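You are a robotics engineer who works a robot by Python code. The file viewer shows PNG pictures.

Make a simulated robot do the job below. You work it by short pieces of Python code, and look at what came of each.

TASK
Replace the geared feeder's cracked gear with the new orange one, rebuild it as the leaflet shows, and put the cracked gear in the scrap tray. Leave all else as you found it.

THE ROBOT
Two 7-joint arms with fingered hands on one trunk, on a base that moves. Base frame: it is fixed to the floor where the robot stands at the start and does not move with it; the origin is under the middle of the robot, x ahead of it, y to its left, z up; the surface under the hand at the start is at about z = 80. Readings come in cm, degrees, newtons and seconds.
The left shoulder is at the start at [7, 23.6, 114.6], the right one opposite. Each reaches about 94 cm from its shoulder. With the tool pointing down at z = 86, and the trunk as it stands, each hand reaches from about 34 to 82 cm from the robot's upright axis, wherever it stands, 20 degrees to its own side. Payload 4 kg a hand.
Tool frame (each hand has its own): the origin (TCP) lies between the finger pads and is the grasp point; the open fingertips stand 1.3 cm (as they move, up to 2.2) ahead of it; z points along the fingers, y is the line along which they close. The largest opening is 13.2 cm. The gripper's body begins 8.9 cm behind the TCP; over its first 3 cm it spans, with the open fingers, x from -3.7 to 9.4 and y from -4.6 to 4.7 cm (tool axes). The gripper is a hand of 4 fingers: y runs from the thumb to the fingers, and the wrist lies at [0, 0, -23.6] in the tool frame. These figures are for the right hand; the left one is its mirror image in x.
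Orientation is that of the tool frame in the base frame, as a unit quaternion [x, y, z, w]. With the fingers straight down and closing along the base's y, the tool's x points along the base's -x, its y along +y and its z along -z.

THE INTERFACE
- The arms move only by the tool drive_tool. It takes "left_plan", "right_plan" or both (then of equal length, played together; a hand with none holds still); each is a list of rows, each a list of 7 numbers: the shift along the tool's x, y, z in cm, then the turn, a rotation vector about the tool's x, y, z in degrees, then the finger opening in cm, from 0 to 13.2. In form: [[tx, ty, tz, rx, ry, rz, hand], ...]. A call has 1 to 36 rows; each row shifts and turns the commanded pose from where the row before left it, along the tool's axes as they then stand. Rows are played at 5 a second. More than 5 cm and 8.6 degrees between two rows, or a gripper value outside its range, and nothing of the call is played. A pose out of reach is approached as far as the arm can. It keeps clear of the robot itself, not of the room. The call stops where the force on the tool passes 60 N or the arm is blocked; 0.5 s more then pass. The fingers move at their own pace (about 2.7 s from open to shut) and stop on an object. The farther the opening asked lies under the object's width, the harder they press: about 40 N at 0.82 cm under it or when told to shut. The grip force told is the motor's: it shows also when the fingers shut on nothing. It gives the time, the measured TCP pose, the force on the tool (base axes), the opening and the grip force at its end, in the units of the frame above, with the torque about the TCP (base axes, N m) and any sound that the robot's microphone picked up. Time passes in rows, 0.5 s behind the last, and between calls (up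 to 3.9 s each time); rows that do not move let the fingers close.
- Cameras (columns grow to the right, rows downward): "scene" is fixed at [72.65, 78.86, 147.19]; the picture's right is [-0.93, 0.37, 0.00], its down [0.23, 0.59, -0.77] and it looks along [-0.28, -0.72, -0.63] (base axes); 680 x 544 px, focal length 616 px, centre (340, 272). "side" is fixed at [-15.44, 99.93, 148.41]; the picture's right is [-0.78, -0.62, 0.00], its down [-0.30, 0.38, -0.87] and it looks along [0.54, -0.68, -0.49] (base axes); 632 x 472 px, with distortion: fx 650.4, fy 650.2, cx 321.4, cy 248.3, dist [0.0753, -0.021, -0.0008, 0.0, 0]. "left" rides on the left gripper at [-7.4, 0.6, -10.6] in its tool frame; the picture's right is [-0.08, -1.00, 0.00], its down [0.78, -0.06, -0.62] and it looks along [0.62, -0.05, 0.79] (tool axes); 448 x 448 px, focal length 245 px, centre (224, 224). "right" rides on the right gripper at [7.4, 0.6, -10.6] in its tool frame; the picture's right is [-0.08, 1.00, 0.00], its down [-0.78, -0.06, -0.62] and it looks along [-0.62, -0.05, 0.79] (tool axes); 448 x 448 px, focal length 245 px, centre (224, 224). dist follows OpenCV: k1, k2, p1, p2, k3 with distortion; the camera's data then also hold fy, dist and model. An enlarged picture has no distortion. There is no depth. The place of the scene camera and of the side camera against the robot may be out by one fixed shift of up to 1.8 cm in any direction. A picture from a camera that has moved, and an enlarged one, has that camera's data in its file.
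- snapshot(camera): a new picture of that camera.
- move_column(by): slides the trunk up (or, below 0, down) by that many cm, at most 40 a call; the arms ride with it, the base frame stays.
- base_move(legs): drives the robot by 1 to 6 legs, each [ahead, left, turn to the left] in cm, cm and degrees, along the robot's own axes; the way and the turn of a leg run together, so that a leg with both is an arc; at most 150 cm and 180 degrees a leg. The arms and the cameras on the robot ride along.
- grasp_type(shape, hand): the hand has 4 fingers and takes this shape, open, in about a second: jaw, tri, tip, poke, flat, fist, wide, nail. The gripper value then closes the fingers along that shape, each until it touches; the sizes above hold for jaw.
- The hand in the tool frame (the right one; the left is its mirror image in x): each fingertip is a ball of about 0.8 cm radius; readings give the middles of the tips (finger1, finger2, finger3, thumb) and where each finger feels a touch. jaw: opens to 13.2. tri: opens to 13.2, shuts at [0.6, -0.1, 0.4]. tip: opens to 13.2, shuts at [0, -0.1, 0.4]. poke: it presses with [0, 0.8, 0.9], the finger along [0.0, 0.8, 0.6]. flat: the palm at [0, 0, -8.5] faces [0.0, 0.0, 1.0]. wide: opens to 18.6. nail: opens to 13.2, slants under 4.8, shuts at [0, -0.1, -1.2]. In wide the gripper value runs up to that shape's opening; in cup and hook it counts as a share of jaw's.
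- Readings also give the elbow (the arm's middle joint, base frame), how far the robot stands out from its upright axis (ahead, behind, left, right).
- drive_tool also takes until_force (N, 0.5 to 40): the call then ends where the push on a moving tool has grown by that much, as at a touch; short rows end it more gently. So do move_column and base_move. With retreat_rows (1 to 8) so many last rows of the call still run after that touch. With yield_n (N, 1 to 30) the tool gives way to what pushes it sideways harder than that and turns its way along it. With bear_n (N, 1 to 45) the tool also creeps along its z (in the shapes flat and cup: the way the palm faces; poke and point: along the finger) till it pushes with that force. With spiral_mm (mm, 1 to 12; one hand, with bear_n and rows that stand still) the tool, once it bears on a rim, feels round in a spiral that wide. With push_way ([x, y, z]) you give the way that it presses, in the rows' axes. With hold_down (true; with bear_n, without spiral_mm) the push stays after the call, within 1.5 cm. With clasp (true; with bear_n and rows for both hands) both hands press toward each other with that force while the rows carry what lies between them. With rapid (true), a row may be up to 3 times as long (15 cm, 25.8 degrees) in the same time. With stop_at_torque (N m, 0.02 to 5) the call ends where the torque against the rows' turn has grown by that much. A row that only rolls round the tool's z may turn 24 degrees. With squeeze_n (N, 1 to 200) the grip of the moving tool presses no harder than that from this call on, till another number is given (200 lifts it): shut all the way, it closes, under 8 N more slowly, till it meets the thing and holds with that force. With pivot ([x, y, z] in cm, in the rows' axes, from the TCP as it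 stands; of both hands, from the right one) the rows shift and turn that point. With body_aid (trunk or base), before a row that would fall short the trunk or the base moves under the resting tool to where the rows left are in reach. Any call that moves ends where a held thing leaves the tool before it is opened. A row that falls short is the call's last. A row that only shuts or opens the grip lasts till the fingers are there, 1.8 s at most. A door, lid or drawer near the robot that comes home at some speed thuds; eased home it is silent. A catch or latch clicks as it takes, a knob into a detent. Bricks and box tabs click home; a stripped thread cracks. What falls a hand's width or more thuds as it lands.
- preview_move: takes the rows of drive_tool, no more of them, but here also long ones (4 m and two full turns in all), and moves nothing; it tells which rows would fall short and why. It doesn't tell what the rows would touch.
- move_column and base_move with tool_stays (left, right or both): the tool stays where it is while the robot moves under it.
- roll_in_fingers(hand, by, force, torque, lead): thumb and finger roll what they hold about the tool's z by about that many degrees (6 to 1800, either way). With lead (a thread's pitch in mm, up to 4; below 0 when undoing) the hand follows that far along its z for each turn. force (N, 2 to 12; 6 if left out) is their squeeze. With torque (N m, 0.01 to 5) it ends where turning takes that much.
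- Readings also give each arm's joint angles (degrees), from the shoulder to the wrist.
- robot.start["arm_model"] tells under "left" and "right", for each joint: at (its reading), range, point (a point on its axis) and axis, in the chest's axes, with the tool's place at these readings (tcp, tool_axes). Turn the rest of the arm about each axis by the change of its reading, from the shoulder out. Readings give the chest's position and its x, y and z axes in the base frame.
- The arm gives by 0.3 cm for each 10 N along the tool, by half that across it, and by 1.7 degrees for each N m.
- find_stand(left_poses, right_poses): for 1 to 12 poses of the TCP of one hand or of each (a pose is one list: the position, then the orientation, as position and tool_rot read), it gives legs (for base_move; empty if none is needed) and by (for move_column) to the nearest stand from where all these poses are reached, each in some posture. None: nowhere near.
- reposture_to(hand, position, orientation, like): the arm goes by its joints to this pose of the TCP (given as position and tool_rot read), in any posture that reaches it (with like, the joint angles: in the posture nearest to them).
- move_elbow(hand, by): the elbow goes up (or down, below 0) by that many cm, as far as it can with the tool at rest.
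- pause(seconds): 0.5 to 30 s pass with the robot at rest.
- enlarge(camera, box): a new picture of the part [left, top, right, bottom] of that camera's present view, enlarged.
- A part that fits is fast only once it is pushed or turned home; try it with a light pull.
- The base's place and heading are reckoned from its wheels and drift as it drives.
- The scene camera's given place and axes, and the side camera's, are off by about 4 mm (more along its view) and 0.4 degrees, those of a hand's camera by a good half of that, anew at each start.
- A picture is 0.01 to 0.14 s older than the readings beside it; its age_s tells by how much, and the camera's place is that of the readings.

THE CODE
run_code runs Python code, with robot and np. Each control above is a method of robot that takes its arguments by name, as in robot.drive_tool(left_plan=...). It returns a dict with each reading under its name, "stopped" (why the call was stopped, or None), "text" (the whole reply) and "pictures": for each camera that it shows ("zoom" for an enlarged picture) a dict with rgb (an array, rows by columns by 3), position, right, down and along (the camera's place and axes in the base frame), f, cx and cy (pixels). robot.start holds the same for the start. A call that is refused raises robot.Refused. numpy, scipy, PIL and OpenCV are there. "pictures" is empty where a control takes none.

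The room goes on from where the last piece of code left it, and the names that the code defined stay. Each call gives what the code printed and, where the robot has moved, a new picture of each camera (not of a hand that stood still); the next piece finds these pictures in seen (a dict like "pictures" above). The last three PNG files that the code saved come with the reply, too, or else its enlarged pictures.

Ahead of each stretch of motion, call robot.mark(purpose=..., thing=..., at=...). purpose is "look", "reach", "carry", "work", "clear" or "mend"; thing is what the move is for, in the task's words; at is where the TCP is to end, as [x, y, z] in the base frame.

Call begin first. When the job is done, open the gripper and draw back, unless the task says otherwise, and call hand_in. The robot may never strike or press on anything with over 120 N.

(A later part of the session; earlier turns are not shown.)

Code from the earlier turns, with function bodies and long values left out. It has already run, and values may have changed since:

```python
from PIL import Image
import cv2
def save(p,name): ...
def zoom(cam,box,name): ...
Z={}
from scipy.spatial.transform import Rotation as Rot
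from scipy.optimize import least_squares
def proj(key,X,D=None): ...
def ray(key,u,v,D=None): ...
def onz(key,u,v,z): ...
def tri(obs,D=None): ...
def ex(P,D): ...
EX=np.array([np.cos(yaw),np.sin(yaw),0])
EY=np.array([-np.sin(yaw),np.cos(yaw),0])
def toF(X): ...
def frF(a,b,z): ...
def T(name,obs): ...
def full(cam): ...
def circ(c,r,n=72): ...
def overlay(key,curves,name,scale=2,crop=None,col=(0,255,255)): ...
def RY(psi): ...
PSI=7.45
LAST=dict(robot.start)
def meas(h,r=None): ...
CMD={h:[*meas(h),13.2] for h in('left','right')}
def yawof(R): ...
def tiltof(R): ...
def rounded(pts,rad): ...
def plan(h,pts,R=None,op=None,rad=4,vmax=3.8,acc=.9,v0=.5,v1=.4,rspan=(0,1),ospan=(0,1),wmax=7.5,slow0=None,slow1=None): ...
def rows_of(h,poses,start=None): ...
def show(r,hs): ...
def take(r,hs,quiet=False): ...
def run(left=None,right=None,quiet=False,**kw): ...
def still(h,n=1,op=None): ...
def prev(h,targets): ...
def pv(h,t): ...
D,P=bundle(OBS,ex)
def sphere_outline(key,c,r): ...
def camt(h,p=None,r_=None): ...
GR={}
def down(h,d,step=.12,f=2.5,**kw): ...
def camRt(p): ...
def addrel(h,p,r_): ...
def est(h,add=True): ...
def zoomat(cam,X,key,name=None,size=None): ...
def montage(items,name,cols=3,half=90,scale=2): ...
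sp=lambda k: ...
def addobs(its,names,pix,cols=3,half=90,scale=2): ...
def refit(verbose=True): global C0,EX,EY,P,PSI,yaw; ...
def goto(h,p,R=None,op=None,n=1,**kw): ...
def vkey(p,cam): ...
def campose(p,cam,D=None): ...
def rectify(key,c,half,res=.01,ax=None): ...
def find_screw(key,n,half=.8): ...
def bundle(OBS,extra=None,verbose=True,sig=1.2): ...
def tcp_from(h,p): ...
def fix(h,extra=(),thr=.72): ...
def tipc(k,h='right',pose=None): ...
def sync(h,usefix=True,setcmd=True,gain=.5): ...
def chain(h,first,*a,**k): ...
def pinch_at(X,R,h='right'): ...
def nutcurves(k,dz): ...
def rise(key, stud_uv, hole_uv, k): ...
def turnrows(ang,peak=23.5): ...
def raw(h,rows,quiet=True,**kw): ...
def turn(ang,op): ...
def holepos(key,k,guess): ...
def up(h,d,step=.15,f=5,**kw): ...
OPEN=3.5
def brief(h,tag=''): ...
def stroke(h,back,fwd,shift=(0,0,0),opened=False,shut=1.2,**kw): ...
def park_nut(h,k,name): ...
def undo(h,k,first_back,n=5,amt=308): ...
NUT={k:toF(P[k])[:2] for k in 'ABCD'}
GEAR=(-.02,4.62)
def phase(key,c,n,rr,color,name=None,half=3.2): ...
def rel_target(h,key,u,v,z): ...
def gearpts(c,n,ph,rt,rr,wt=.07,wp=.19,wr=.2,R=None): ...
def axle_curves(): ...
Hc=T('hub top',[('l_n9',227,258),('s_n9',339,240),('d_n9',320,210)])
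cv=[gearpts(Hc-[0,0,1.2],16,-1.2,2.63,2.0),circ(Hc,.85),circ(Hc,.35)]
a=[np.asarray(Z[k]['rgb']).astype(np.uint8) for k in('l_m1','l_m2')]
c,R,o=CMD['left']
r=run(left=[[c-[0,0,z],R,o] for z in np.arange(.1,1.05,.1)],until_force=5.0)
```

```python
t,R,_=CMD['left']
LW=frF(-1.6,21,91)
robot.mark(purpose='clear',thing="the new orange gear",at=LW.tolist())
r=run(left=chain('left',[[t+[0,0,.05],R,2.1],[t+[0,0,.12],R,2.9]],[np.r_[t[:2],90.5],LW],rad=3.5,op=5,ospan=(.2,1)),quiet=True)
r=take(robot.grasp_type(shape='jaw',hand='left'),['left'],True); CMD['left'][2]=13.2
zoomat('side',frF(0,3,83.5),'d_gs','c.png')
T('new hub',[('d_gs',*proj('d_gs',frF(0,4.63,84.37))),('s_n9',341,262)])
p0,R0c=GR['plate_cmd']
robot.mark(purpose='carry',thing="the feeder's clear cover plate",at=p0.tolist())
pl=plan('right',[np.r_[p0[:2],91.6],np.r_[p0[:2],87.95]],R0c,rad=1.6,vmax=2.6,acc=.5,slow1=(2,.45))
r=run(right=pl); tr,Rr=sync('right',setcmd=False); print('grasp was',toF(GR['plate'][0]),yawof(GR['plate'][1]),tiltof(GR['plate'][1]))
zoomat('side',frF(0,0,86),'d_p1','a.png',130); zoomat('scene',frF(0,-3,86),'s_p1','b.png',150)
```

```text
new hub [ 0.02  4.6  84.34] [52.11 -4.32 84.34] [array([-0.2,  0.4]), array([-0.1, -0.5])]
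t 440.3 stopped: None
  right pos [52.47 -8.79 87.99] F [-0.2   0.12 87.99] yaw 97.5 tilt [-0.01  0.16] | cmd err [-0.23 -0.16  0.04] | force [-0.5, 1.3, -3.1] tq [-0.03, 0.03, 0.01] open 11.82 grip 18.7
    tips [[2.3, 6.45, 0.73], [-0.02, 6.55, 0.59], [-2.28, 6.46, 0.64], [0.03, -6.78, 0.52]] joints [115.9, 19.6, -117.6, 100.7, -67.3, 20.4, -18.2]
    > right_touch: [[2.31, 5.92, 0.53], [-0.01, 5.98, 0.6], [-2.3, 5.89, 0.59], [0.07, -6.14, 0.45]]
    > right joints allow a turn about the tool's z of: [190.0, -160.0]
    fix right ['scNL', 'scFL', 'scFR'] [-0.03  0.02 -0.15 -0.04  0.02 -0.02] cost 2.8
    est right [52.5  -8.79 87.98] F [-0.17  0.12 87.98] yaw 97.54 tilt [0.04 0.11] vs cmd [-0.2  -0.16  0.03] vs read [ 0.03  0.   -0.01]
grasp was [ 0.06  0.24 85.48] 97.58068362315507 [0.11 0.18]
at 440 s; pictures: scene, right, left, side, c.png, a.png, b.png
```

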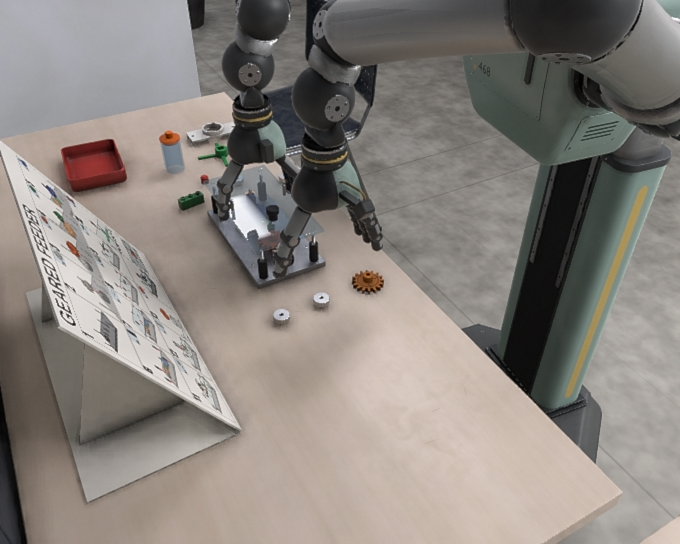

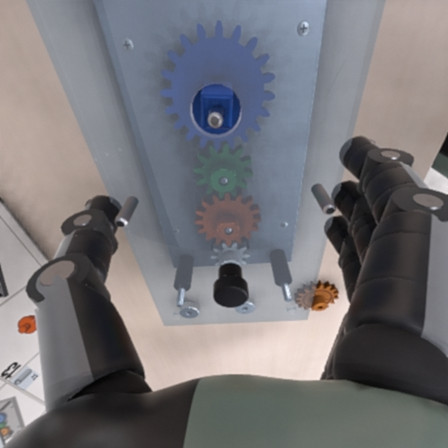

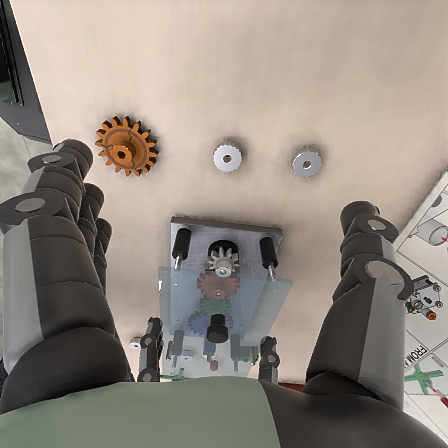

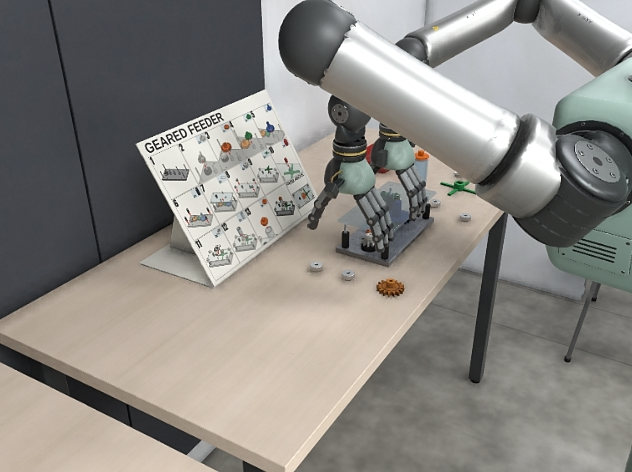

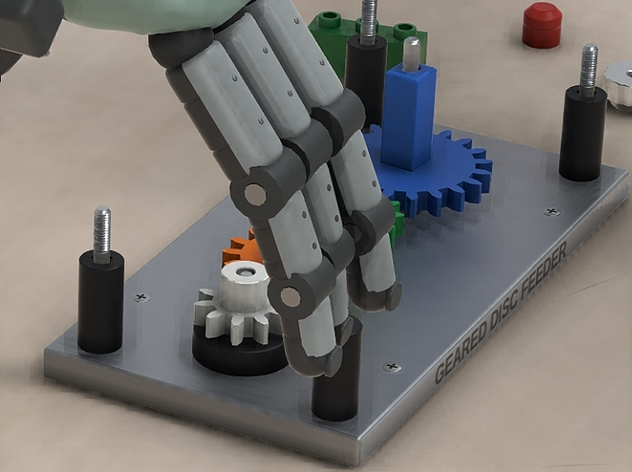

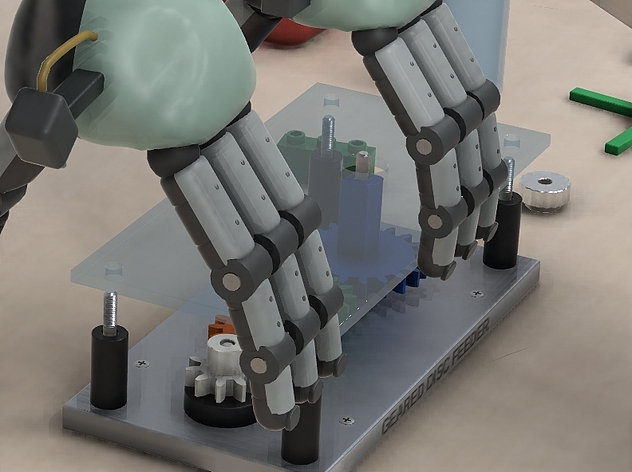

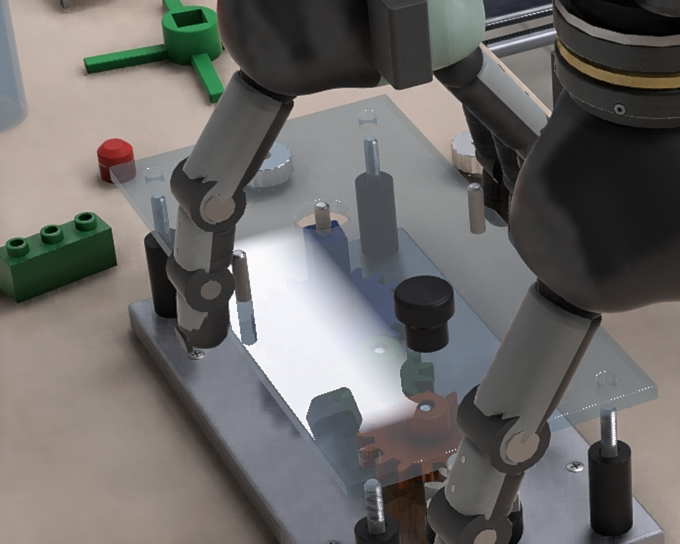

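```python
d=np.array(tr)-GR['plate'][0]+.1*EX
PF={'pinN':P['pinN'],'pinF':P['pinF'],'hA':frF(-4.6,10.72,85.25),'hB':frF(4.6,10.72,85.25),'hC':frF(4.6,-10.72,85.25),'hD':frF(-4.6,-10.72,85.25)}
its=[];nm=[]
for cam,k,n in [('right','r','pinN'),('right','r','pinF'),('right','r','hA'),('right','r','hB'),('left','l','hA'),('left','l','hB'),('scene','s','hA'),('scene','s','hC'),('scene','s','hD'),('side','d','hB'),('side','d','hC'),('side','d','hD')]:
    key='%spp%s'%(k,n); zoomat(cam,PF[n]+d,key); its.append((key,PF[n]+d)); nm.append(n)
fix('left')
montage(its[:6],'a.png',cols=3,half=70,scale=3); montage(its[6:],'b.png',cols=3,half=35,scale=6)
```

```text
fix left ['scNR', 'scFR'] [-0.    0.04 -0.03  0.07  0.    0.  ] cost 0.9
at 440 s; pictures: a.png, b.png
```

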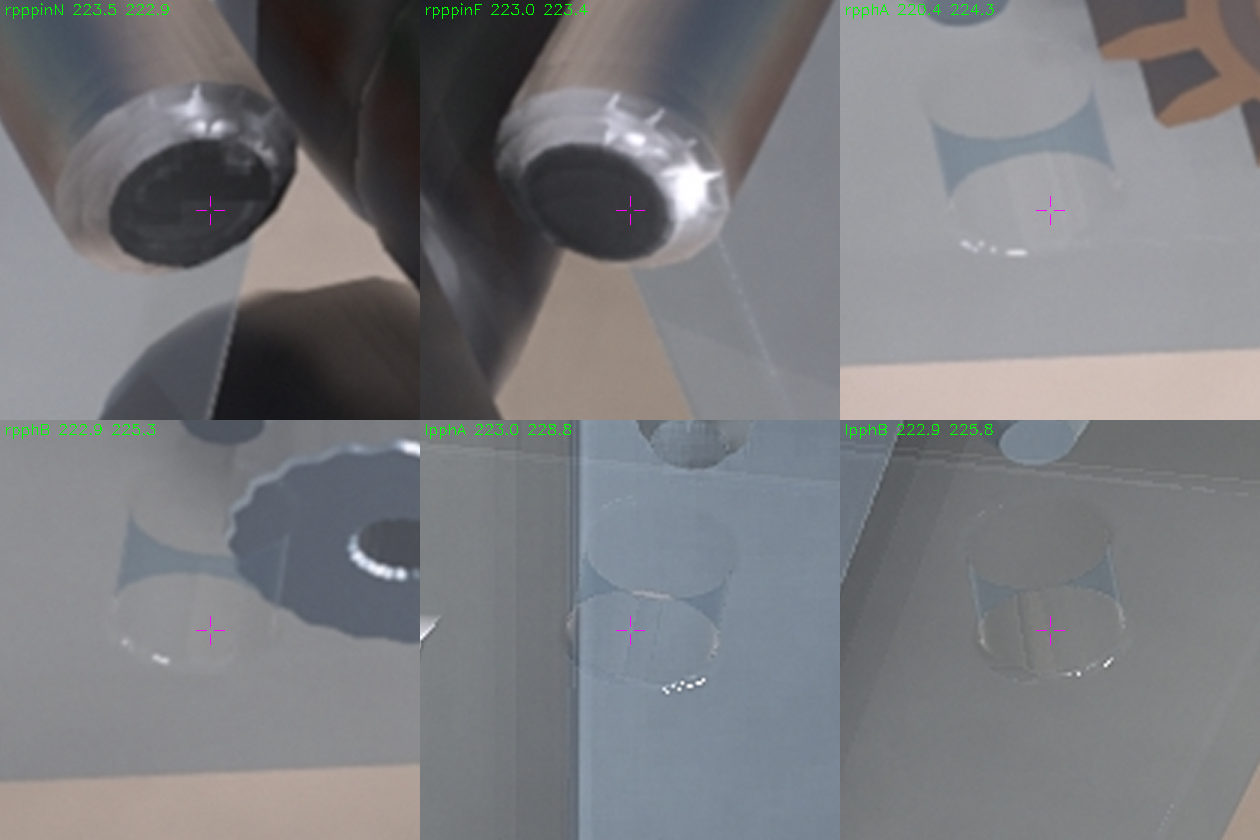

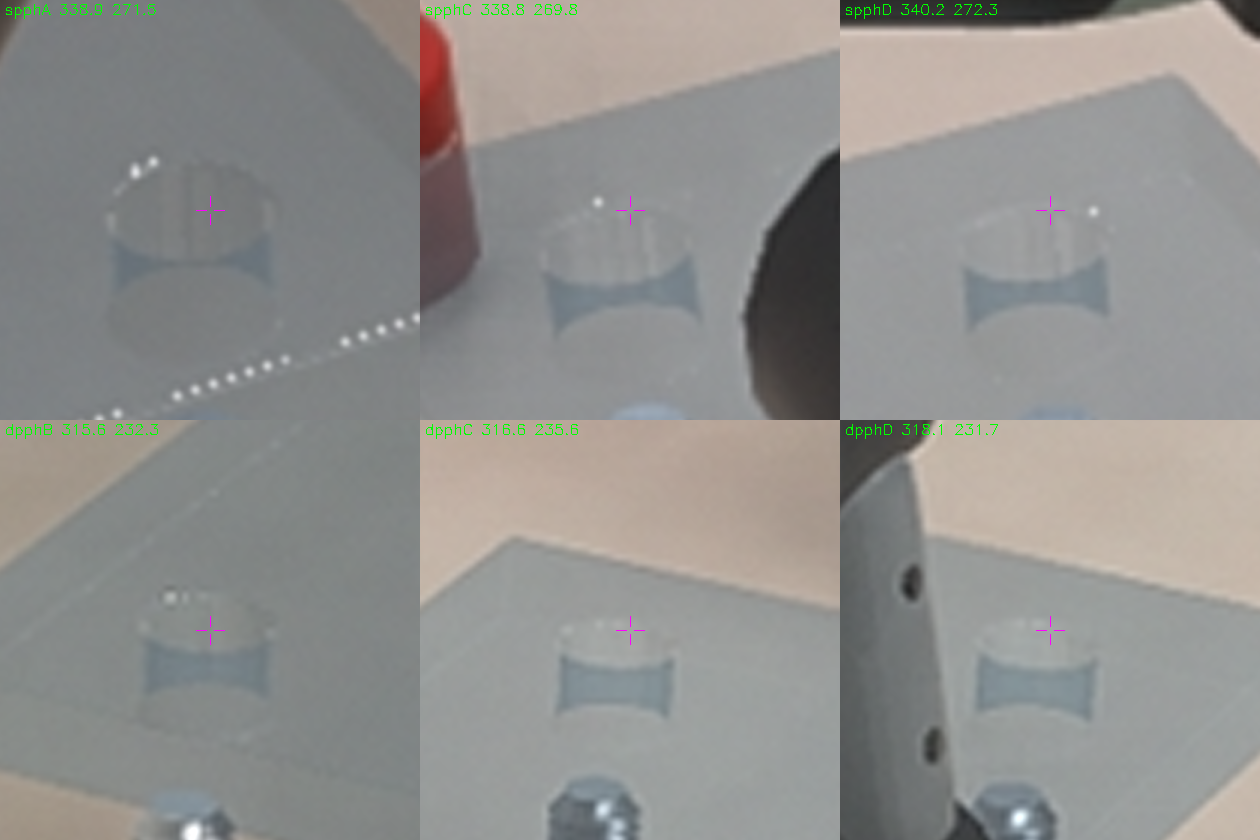

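```python
def picks(its,pix,cols,half,scale):
    out=[]
    for i,((key,X),px) in enumerate(zip(its,pix)):
        if px is None: out.append(None); continue
        u,v=proj(key,np.asarray(X,float)); W=2*half*scale
        out.append((key,np.array([u+(px[0]-(i%cols)*W-half*scale)/scale,v+(px[1]-(i//cols)*W-half*scale)/scale])))
    return out
def fitpose(obs,center,x0=None,prior=None):
    """obs: (key,uv,model point); returns shift and rotation vector (deg) about center"""
    f=lambda x,X: center+x[:3]+Rot.from_rotvec(x[3:],degrees=True).apply(X-center)
    def res(x):
        r=[(proj(k,f(x,X))-uv)/(1 if k[0] in 'sd' else 2.5) for k,uv,X in obs]
        if prior is not None: r.append(x[3:]/prior)
        return np.concatenate(r)
    s=least_squares(res,np.zeros(6) if x0 is None else x0)
    print('fit res',s.fun.round(1),'sd',np.sqrt(np.diag(np.linalg.inv(s.jac.T@s.jac))).round(3))
    return s.x,lambda X:f(s.x,X)
pk=picks(its[:6],[(194,203),(597,202),(1033,203),(197,622),(644,639),(1053,633)],3,70,3)+picks(its[6:],[(192,211),(617,240),(1036,240),(207,622),(619,641),(1038,642)],3,35,6)
x,F=fitpose([(k,uv,PF[n]) for (k,uv),n in zip(pk,nm)],frF(0,0,85.25))
print('shift',x[:3]@EX,x[:3]@EY,x[2],'rot',x[3:]@EX,x[3:]@EY,x[5])
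for n in 'ABCD': print(n,toF(F(PF['h'+n]))-toF(P[n]))
```

```text
fit res [-2.2 -1.4  1.5 -0.9  0.6  1.2 -0.   1.4 -0.4 -0.5  1.1  0.1  0.8 -0.2  0.1 -1.3  0.1 -1.6 -0.9  0.6 -0.1  0.3 -0.   0. ] sd [0.01 0.01 0.01 0.07 0.13 0.06]
shift -0.05828753837762544 -0.12735166884773222 2.449418522754238 rot 0.31902458598896233 0.006352925383616331 0.05404498495450179
A [-0.06 -0.13  1.19]
B [-0.07 -0.12  1.18]
C [-0.05 -0.13  1.07]
D [-0.05 -0.14  1.05]
at 440 s; pictures: none, as the robot has not moved
```

```python
c,R,o=CMD['right']; c2=c+.05*EX+.11*EY
pl=[[c2-[0,0,z],R,o] for z in np.r_[.1,.3,np.arange(.45,3.0,.17)]]
r=run(right=pl,until_force=5.0)
if not r['stopped']: sync('right')
zoomat('side',frF(0,0,86),'d_p2','a.png',130); zoomat('scene',frF(0,-3,86),'s_p2','b.png',150)
```

```text
t 444.5 stopped: stopped in row 17 (right hand): the force on the tool changed by as much as was asked; the commanded pose now lies on the row's line, as far along as the tool got
  right pos [52.47 -8.8  85.53] F [-0.2   0.11 85.53] yaw 97.5 tilt [-0.01  0.16] | cmd err [-0.27 -0.29  0.41] | force [0.1, 0.8, -0.4] tq [-0.03, 0.05, -0.01] open 11.86 grip 18.0
    tips [[2.3, 6.45, 0.73], [0.04, 6.48, 0.7], [-2.28, 6.46, 0.64], [0.03, -6.78, 0.52]] joints [113.9, 19.0, -119.3, 100.4, -65.2, 18.4, -17.8]
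    > right_touch: [[2.3, 5.91, 0.46], [0.06, 5.89, 0.53], [-2.26, 5.95, 0.51], [-0.04, -6.02, 0.42]]
    > right joints allow a turn about the tool's z of: [190.0, -160.0]
    > stopped in row 17 (right hand): the force on the tool changed by as much as was asked; the commanded pose now lies on the row's line, as far along as the tool got
    fix right ['scNL', 'scFL', 'scNR', 'scFR'] [ 0.01 -0.07 -0.02  0.02  0.02 -0.02] cost 1.0
    est right [52.54 -8.73 85.48] F [-0.13  0.17 85.48] yaw 97.55 tilt [-0.11  0.12] vs cmd [-0.2  -0.22  0.36] vs read [ 0.07  0.07 -0.05]
at 445 s; pictures: scene, right, side, a.png, b.png
```

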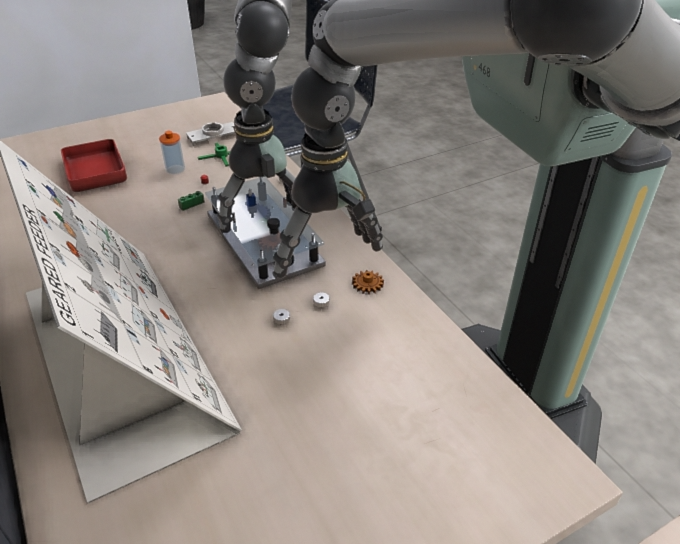

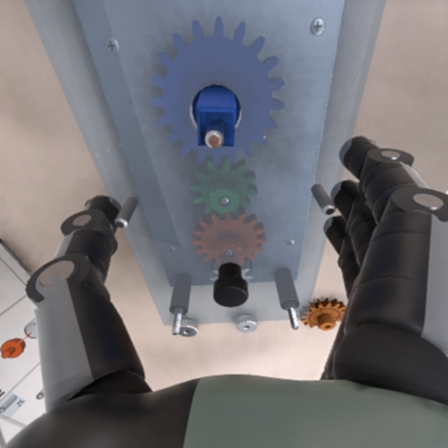

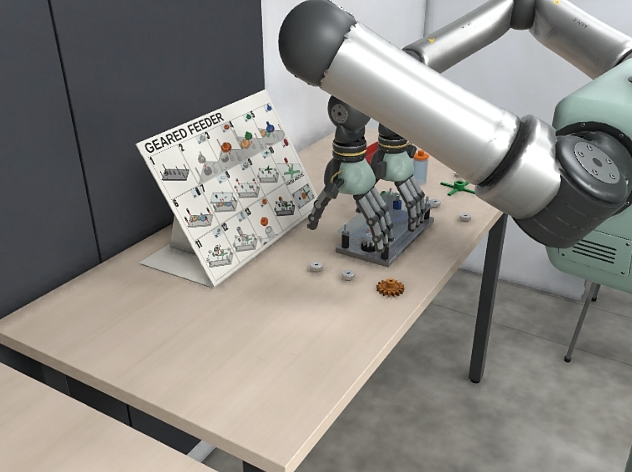

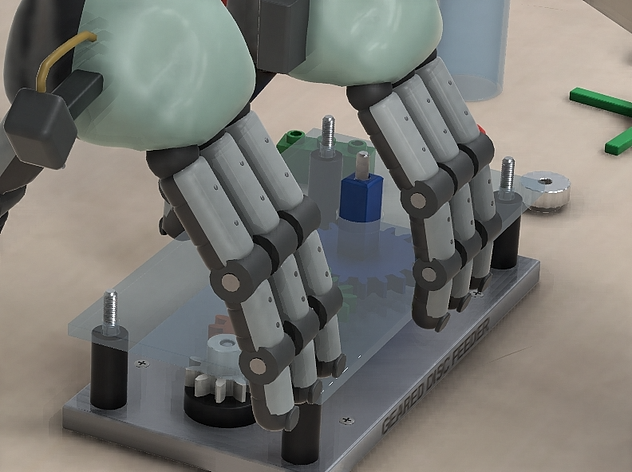

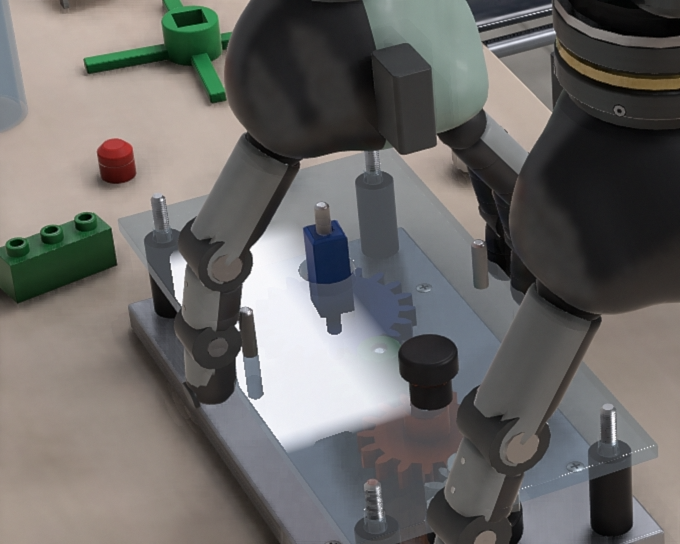

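```python
def blob(key,X,r=.62):
    """centre of the bore in a nut's top face, near X, from a rectified view"""
    im=cv2.cvtColor(rectify(key,X,r+.5,.01),cv2.COLOR_RGB2GRAY).astype(np.float32); N=(im.shape[0]-1)//2
    gx,gy=cv2.Sobel(cv2.GaussianBlur(im,(0,0),1.5),cv2.CV_32F,1,0),cv2.Sobel(cv2.GaussianBlur(im,(0,0),1.5),cv2.CV_32F,0,1)
    yy,xx=np.mgrid[-45:46,-45:46]; rr=np.hypot(xx,yy)+1e-6; ring=np.exp(-.5*((rr-35)/2.5)**2).astype(np.float32)
    mag=np.minimum(np.hypot(gx,gy),np.percentile(np.hypot(gx,gy),90))
    s=cv2.matchTemplate(mag,ring-ring.mean(),cv2.TM_CCORR); _,_,_,(j,i)=cv2.minMaxLoc(s); c=(s.shape[0]-1)/2
    return np.asarray(X)-(i-c)*.01*EX-(j-c)*.01*EY
NT={}; its=[]
for k in 'ABCD':
    t,R=GR[k+'_down']; X=np.r_[(t+(.25 if k!='D' else 0)*R[:,1])[:2],81.22]
    key='l_nt'+k if k in 'AB' else 'd_nt'+k
    if k=='C': key='s_nutsR'
    else: zoomat('left' if k in 'AB' else 'side',X,key)
    NT[k]=blob(key,X); its.append((key,NT[k])); print(k,toF(X),toF(NT[k]))
montage(its,'c.png',cols=4,half=75,scale=2)
t,R,_=CMD['right']
robot.mark(purpose='clear',thing="the feeder's clear cover plate",at=np.r_[NT['C'][:2],90].tolist())
r=run(right=[[t,R,12.6],[t,R,13.2]],quiet=True)
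pr=plan('right',[np.r_[t[:2],91.5],np.r_[NT['C'][:2],91.5],np.r_[NT['C'][:2],89]],RY(PSI+90),5,rad=[3,2],ospan=(.3,1))
robot.mark(purpose='reach',thing="the feeder's near left thumb nut",at=np.r_[NT['A'][:2],81.55].tolist())
pl=plan('left',[np.r_[NT['A'][:2],88],np.r_[NT['A'][:2],83.2]],RY(101),3.7,rad=2,vmax=.9,ospan=(0,.8),slow1=(1.2,.5))
print(len(pl),len(pr)); r=run(left=pl,right=pr); tl,Rl=sync('left',setcmd=False); sync('right',setcmd=False)
zoomat('left',NT['A'],'l_x',None,120); X=blob('l_x',NT['A']); print(toF(X),X-tcp_from('left',Z['l_x'])[0]); overlay('l_x',[circ(X,.35),circ(X,1.25)],'a.png',1)
```

```text
A [-1.4  19.91 81.22] [-1.24 19.72 81.22]
B [ 5.78 20.38 81.22] [ 5.85 20.18 81.22]
C [ -3.   -20.13  81.22] [ -3.08 -20.2   81.22]
D [-11.91 -16.4   81.22] [-11.94 -16.66  81.22]
11 11
t 448.8 stopped: None
  left pos [48.69 10.37 83.4 ] F [-1.45 19.61 83.4 ] yaw 100.9 tilt [-0.15 -0.18] | cmd err [-0.2  -0.14  0.2 ] | force [0.2, 0.4, 0.5] tq [-0.01, -0.01, 0.02] open 3.63 grip 0.1
    tips [[-2.32, 2.39, 0.51], [0.04, 2.53, 0.52], [2.34, 2.41, 0.46], [-0.04, -2.72, 0.28]] joints [113.7, 22.8, -121.2, 109.5, -62.5, 13.6, 4.8]
  right pos [ 52.05 -29.62  88.98] F [ -3.33 -20.48  88.98] yaw 97.5 tilt [0.06 0.25] | cmd err [-0.22 -0.31 -0.02] | force [0.1, -0.8, 0.4] tq [0.03, 0.02, -0.01] open 5.3 grip 0.1
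    tips [[2.31, 3.33, 0.53], [-0.01, 3.38, 0.59], [-2.26, 3.28, 0.57], [0.04, -3.8, 0.34]] joints [124.7, 45.3, -129.4, 105.8, -70.6, 19.1, -42.0]
    > left joints allow a turn about the tool's z of: [180.0, -170.0]
    > right joints allow a turn about the tool's z of: [210.0, -130.0]
    fix left ['scFR'] [ 0.01  0.02 -0.05  0.07  0.01  0.03] cost 0.6
    est left [48.75 10.41 83.33] F [-1.38 19.64 83.33] yaw 100.84 tilt [-0.2  -0.16] vs cmd [-0.13 -0.09  0.13] vs read [ 0.06  0.04 -0.07]
    fix right ['scFL', 'scFR'] [-0.04  0.04 -0.01 -0.03  0.02  0.04] cost 1.0
    est right [ 52.14 -29.66  89.04] F [ -3.25 -20.53  89.04] yaw 97.56 tilt [-0.02  0.3 ] vs cmd [-0.13 -0.35  0.04] vs read [ 0.09 -0.04  0.06]
[-1.19 19.9  81.22] [ 0.09  0.24 -2.04]
at 449 s; pictures: scene, right, left, side, c.png, a.png
```

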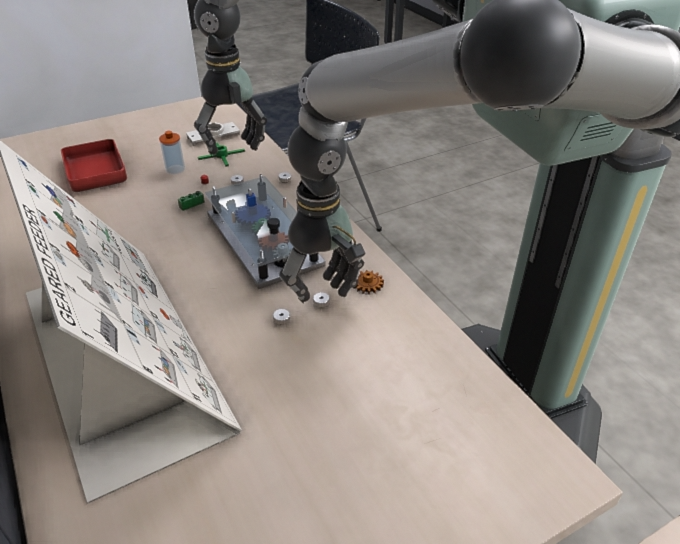

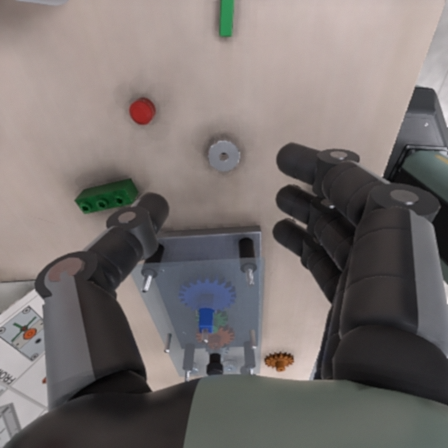

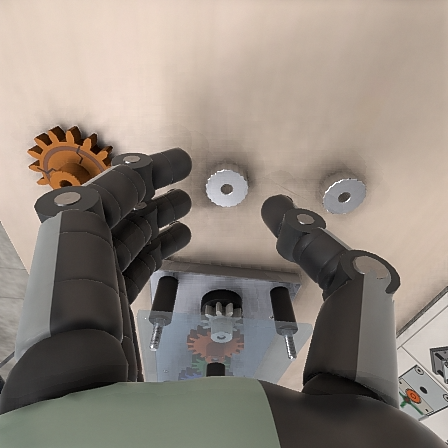

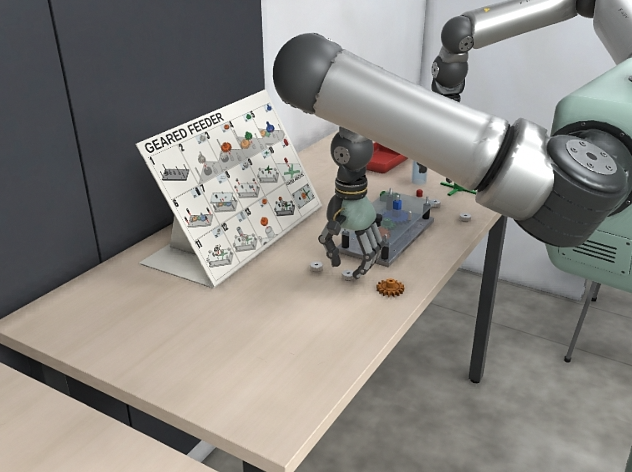

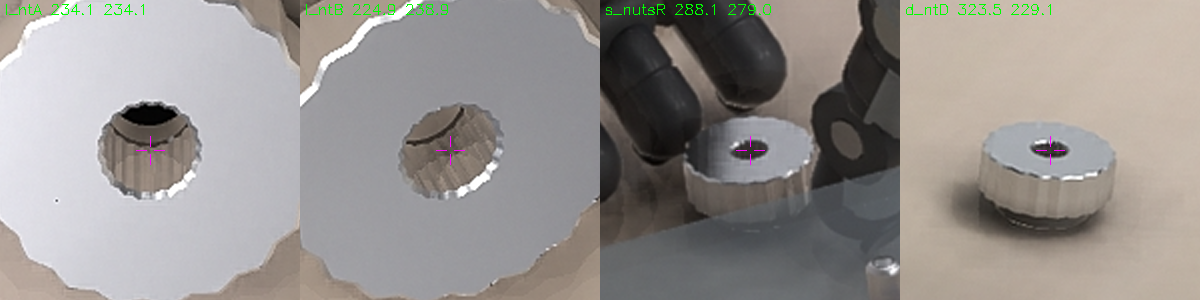

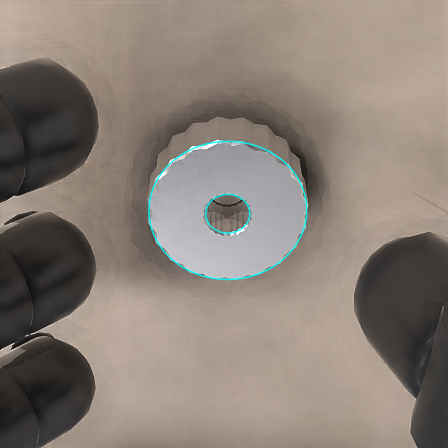

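```python
def hover_fix(h,X,t_est,g=.8):
    """make the model of the command agree with what the hand camera shows"""
    CMD[h][0]=CMD[h][0]+g*(t_est-CMD[h][0])
def pick_nut(h,k,X,name,psi=None):
    c,R,o=CMD[h]; tgt=np.r_[X[:2],81.85]+0*R[:,1]
    r=run(**{h:plan(h,[np.r_[X[:2],(c[2]+81.85)/2],tgt],op=3.4,rad=.3,v0=.5,v1=.2,vmax=.5)},quiet=True)
    r=down(h,.4,.1,1.5,quiet=True); brief(h,'at nut')
    r=run(**{h:still(h,1,1.2)},squeeze_n=8,quiet=True); brief(h,'shut')
    c,R,o=CMD[h]; S=P[k]; R2=R if psi is None else RY(psi)
    robot.mark(purpose='carry',thing=name,at=np.r_[S[:2],87.15].tolist())
    top=np.r_[S[:2],88.55]-.15*R2[:,1]
    r=run(**{h:plan(h,[np.r_[c[:2],90.2],np.r_[top[:2],90.6],top],R2,rad=[3,1.8],vmax=2.6,acc=.6,v0=.3,slow1=(1.2,.4),rspan=(.1,.85))},quiet=True); brief(h,'over stud')
    return look_nut(h,k)
def look_nut(h,k):
    t,R=sync(h,setcmd=False); key=h[0]+'_nut'
    zoomat(h,t-[0,0,.8],key,None,120); tc,Rc=tcp_from(h,Z[key])
    X=blob(key,tc+.15*R[:,1]-[0,0,.28]); print('nut top',toF(X),'stud',toF(P[k]),'in tool',Rc.T@(X-tc))
    cv=[circ(X,.35),circ(X,1.25),circ(X-[0,0,.9],1.25),circ(P[k],.17),circ(np.r_[P[k][:2],85.25],.3),circ(np.r_[P[k][:2],84.65],.3)]
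    zoomat('scene',X,'s_nut'); zoomat('side',X,'d_nut')
    overlay(key,cv,'a.png',1.6); overlay('s_nut',cv,'b.png',4,(260,210,420,380)); overlay('d_nut',cv,'c.png',4,(236,175,396,335))
    return X
hover_fix('left',X,tl)
X=pick_nut('left','A',frF(-1.2,19.85,81.22),"the feeder's near left thumb nut")
```

```text
at nut F [-1.14 19.87 81.49] yaw 100.7 tilt [-0.29 -0.35] force [0.3, -0.2, 0.4] tq [-0.01, -0.05, 0.02] grip 0.0 open 3.51 j7 4.1 None ['left_touch: [-, -, -, [-0.16, -2.94, 1.44]]']
shut F [-1.12 19.89 81.49] yaw 100.7 tilt [-0.13 -0.34] force [-0.2, -0.2, 0.0] tq [0.03, -0.01, -0.04] grip 8.0 open 2.14 j7 4.1 None ['left_touch: [-, [-0.11, 1.48, 0.5], -, [-0.07, -0.92, 0.29]]']
over stud F [-4.47 10.8  88.7 ] yaw 100.7 tilt [-0.29 -0.35] force [0.2, -0.2, -0.1] tq [-0.03, 0.01, 0.02] grip 8.0 open 1.93 j7 14.5 None ['left_touch: [-, [-0.12, 1.42, 0.51], -, [-0.11, -1.13, 0.38]]']
    fix left ['scFL', 'scFR'] [-0.   -0.   -0.02  0.03  0.01 -0.02] cost 0.2
    est left [46.93  1.23 88.75] F [-4.39 10.77 88.75] yaw 100.91 tilt [-0.19 -0.18] vs cmd [0.06 0.05 0.2 ] vs read [ 0.08 -0.02  0.05]
nut top [-4.55 10.78 88.47] stud [-4.61 10.72 86.57] in tool [-0.02  0.16  0.28]
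at 455 s; pictures: scene, left, side, a.png, b.png, c.png
```

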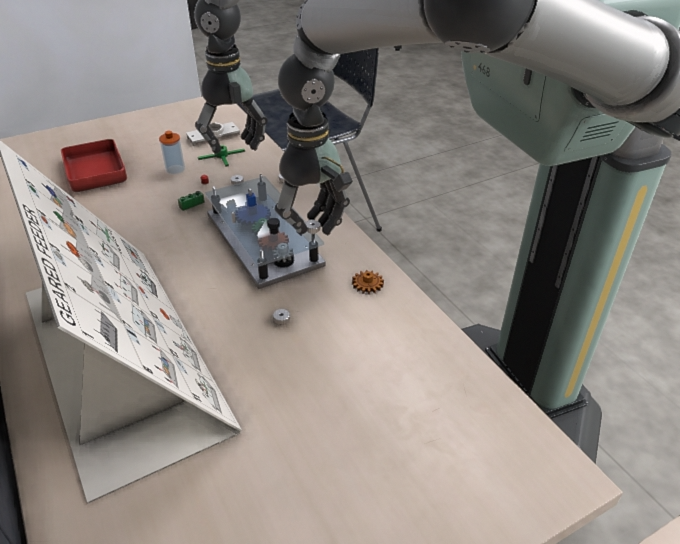

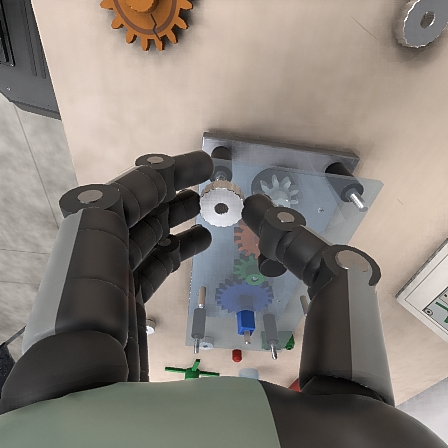

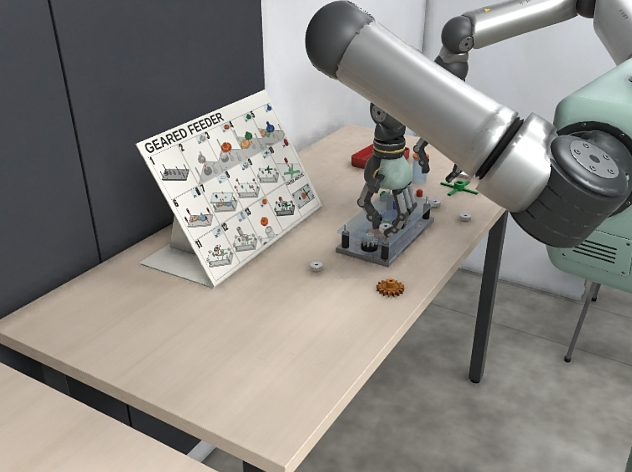

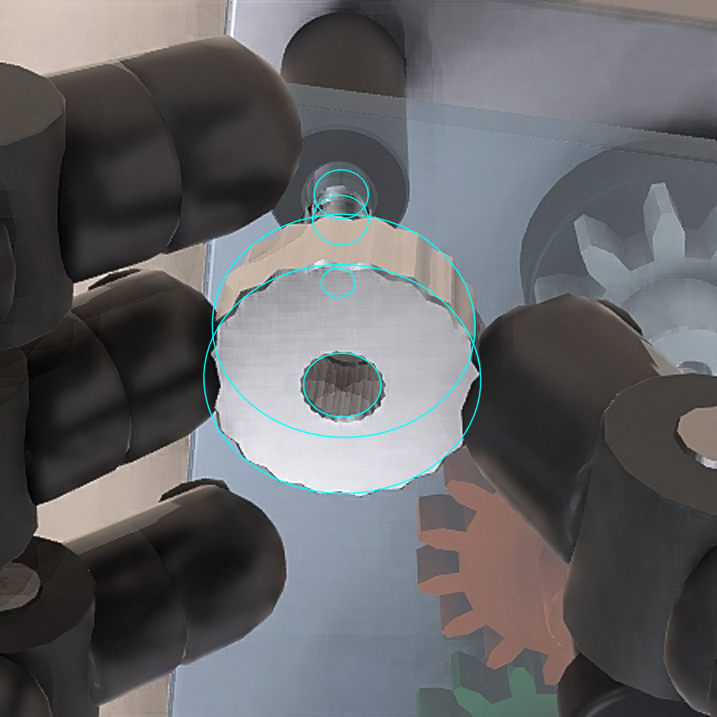

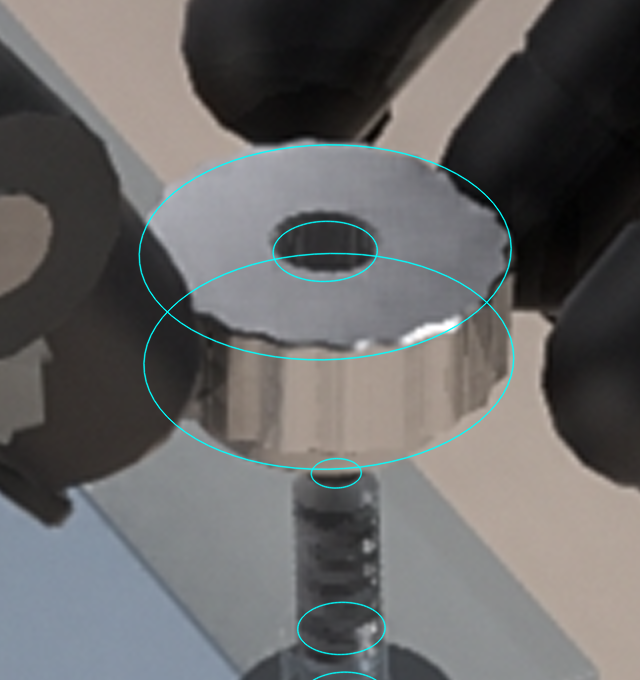

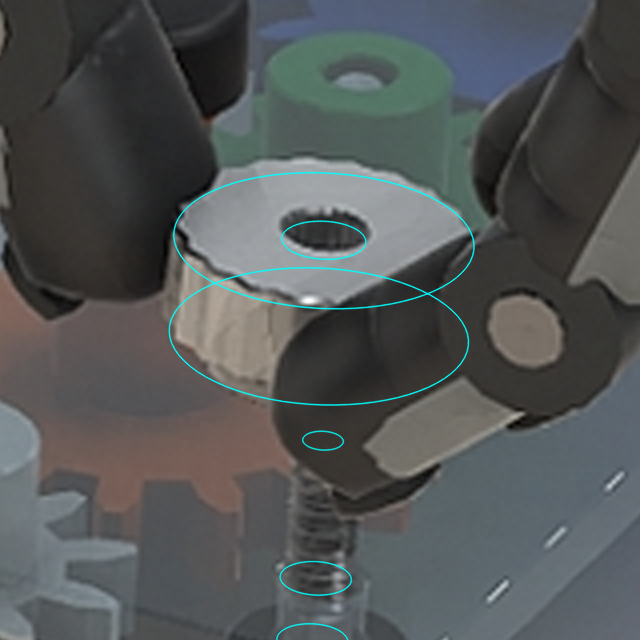

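```python
X=T('nut',[('l_nut',343/1.6,386/1.6),('s_nut',260+326/4,210+241/4),('d_nut',236+323/4,175+229/4)])
def seat_nut(h,k,X,g=.7):
    e=(P[k]-X)*g; e[2]=0; c,R,o=CMD[h]; gap=X[2]-86.87
    pl=[[c+e-[0,0,z],R,o] for z in np.r_[.12,.3,np.arange(.45,gap+.35,.13)]]
    r=run(**{h:pl},until_force=5.0,yield_n=2,quiet=True); brief(h,'seat')
    return look_nut(h,k)
X=seat_nut('left','A',X)
```

```text
nut [-4.54 10.84 88.59] [46.77  1.27 88.59] [array([0.1, 1.4]), array([0.5, 0.1]), array([-0.4,  0.3])]
    fix left ['scFL', 'scFR'] [-0.02  0.02 -0.07  0.06  0.04  0.02] cost 1.0
    est left [47.03  1.14 86.97] F [-4.3  10.67 86.97] yaw 100.83 tilt [-0.38 -0.18] vs cmd [0.19 0.06 0.43] vs read [ 0.08  0.03 -0.1 ]
seat F [-4.38 10.65 87.07] yaw 100.7 tilt [-0.29 -0.35] force [0.4, -0.1, 1.3] tq [0.01, 0.04, 0.01] grip 7.8 open 1.79 j7 14.4 stopped in row 15 (left hand): the force on the tool changed by as much as was asked; the commanded pose now lies on the row's line, as far along as the tool got ['left_touch: [-, [0.0, 1.6, 0.61], -, [-0.1, -0.95, 0.24]]']
    fix left ['scFL', 'scFR'] [-0.02  0.02 -0.07  0.07  0.04  0.02] cost 1.0
    est left [47.03  1.14 86.97] F [-4.3  10.68 86.97] yaw 100.82 tilt [-0.37 -0.18] vs cmd [-0.  0.  0.] vs read [ 0.08  0.03 -0.1 ]
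nut top [-4.58 10.61 86.7 ] stud [-4.61 10.72 86.57] in tool [0.05 0.28 0.28]
at 459 s; pictures: scene, left, side, a.png, b.png, c.png
```

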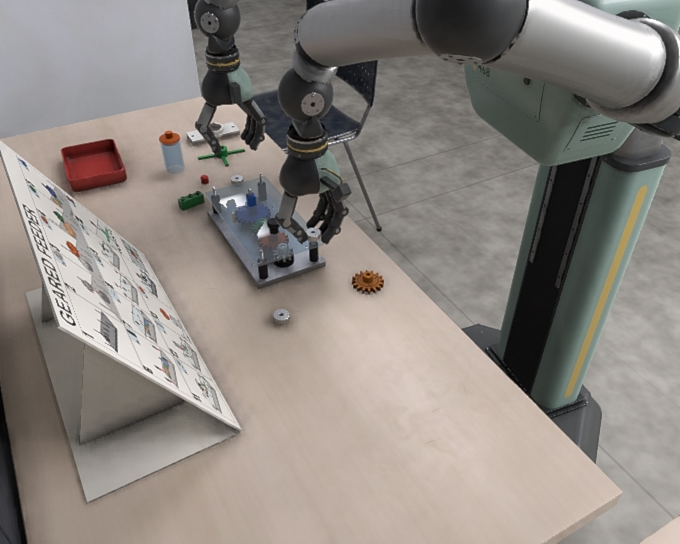

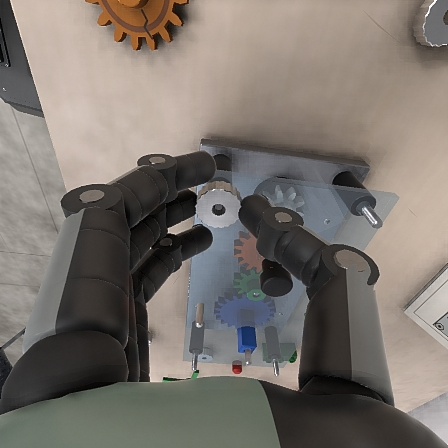

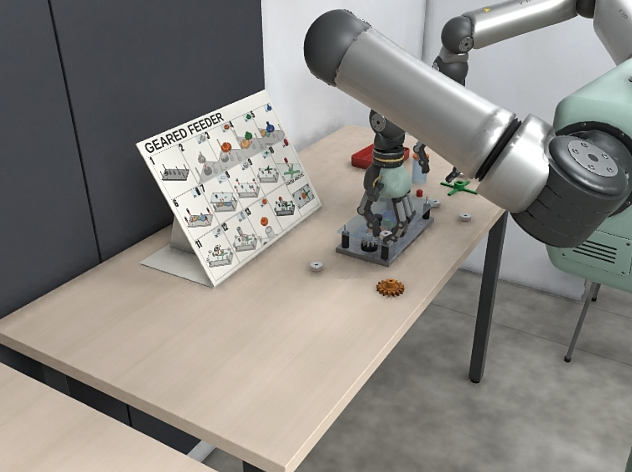

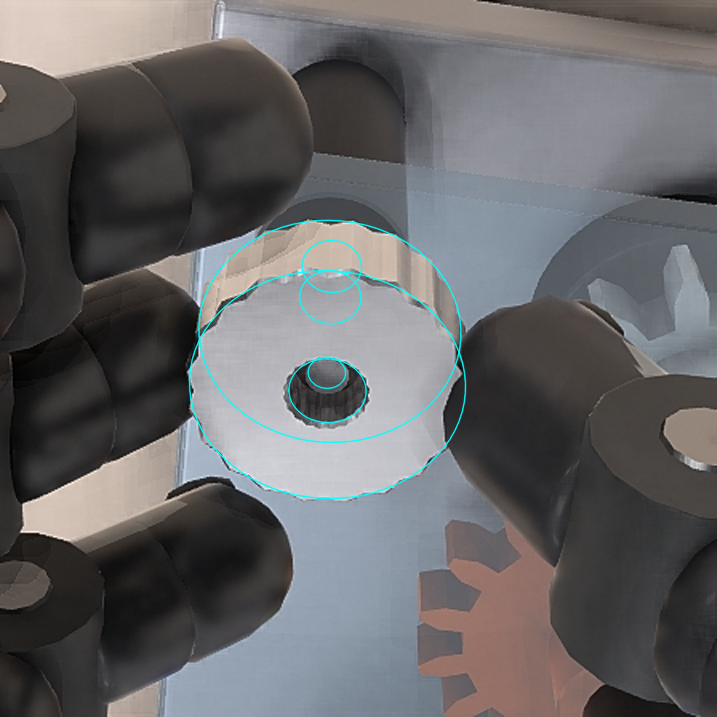

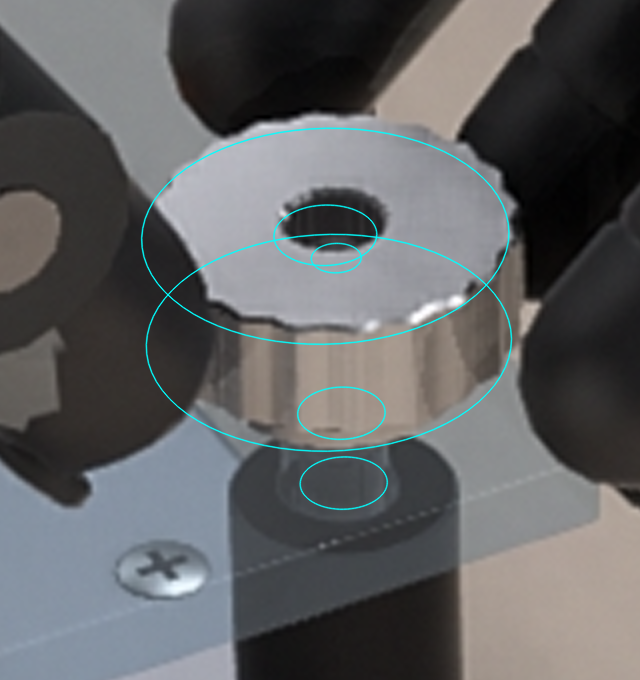

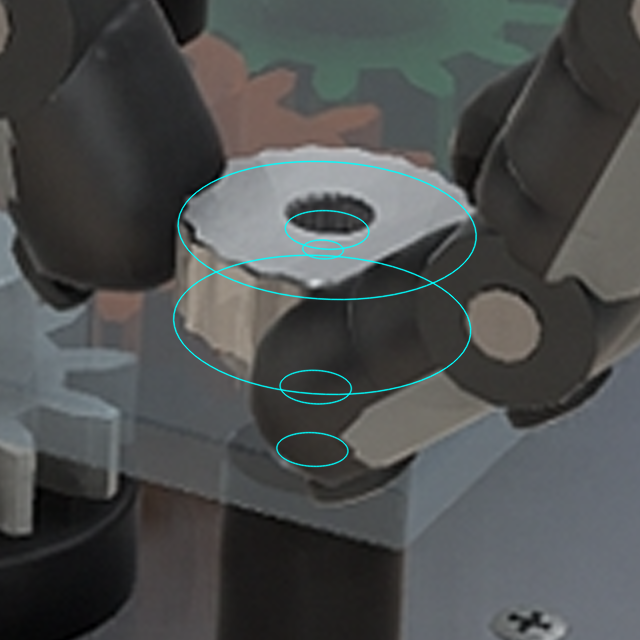

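```python
def tstroke(h,back,fwd,shift=(0,0,0),push=0.,tq=.13,sq=10):
    b=turn(back,OPEN); b[0][:3]=(CMD[h][1].T@np.asarray(shift,float)).tolist()
    f=turn(-fwd,1.2); f[0][2]=push
    rows=[[0,0,0,0,0,0,OPEN]]+b+[[0,0,0,0,0,0,1.2]]+f
    r=raw(h,rows,stop_at_torque=tq,squeeze_n=sq)
    if r['stopped']:
        _,Rm=meas(h); dpsi=(yawof(Rm)-yawof(CMD[h][1])+180)%360-180
        CMD[h][1]=Rot.from_euler('z',dpsi,degrees=True).as_matrix()@CMD[h][1]
    return r
def nutlook(h,k,i):
    key='%s_t%d'%(h[0],i); zoomat(h,P[k],key); addrel(h,Z[h[0]+'_now'],LAST); return key
robot.mark(purpose='work',thing="the feeder's near left thumb nut",at=frF(*NUT['A'],86.8).tolist())
sh=np.r_[(P['A']-CMD['left'][0])[:2]*.9,.08]
ps=yawof(CMD['left'][1])%360
r=tstroke('left',238-ps,308,sh,push=.1,sq=9); brief('left',0)
keys=['l_nut',nutlook('left','A',0)]
montage([(k,P['A']) for k in keys[1:]],'a.png',cols=1,half=120,scale=2); zoomat('scene',P['A'],'s_x'); overlay('s_x',nutcurves('A',.37),'b.png',4,(260,190,420,360))
```

```text
0 F [-4.86 10.56 86.82] yaw -69.9 tilt [-0.32 -0.06] force [-1.3, -1.2, 2.0] tq [-0.02, -0.01, 0.02] grip 8.2 open 1.79 j7 -147.0 None ['left_touch: [-, [0.04, 1.24, 0.62], -, [-0.02, -1.16, 0.28]]']
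at 467 s; pictures: scene, left, side, a.png, b.png
```

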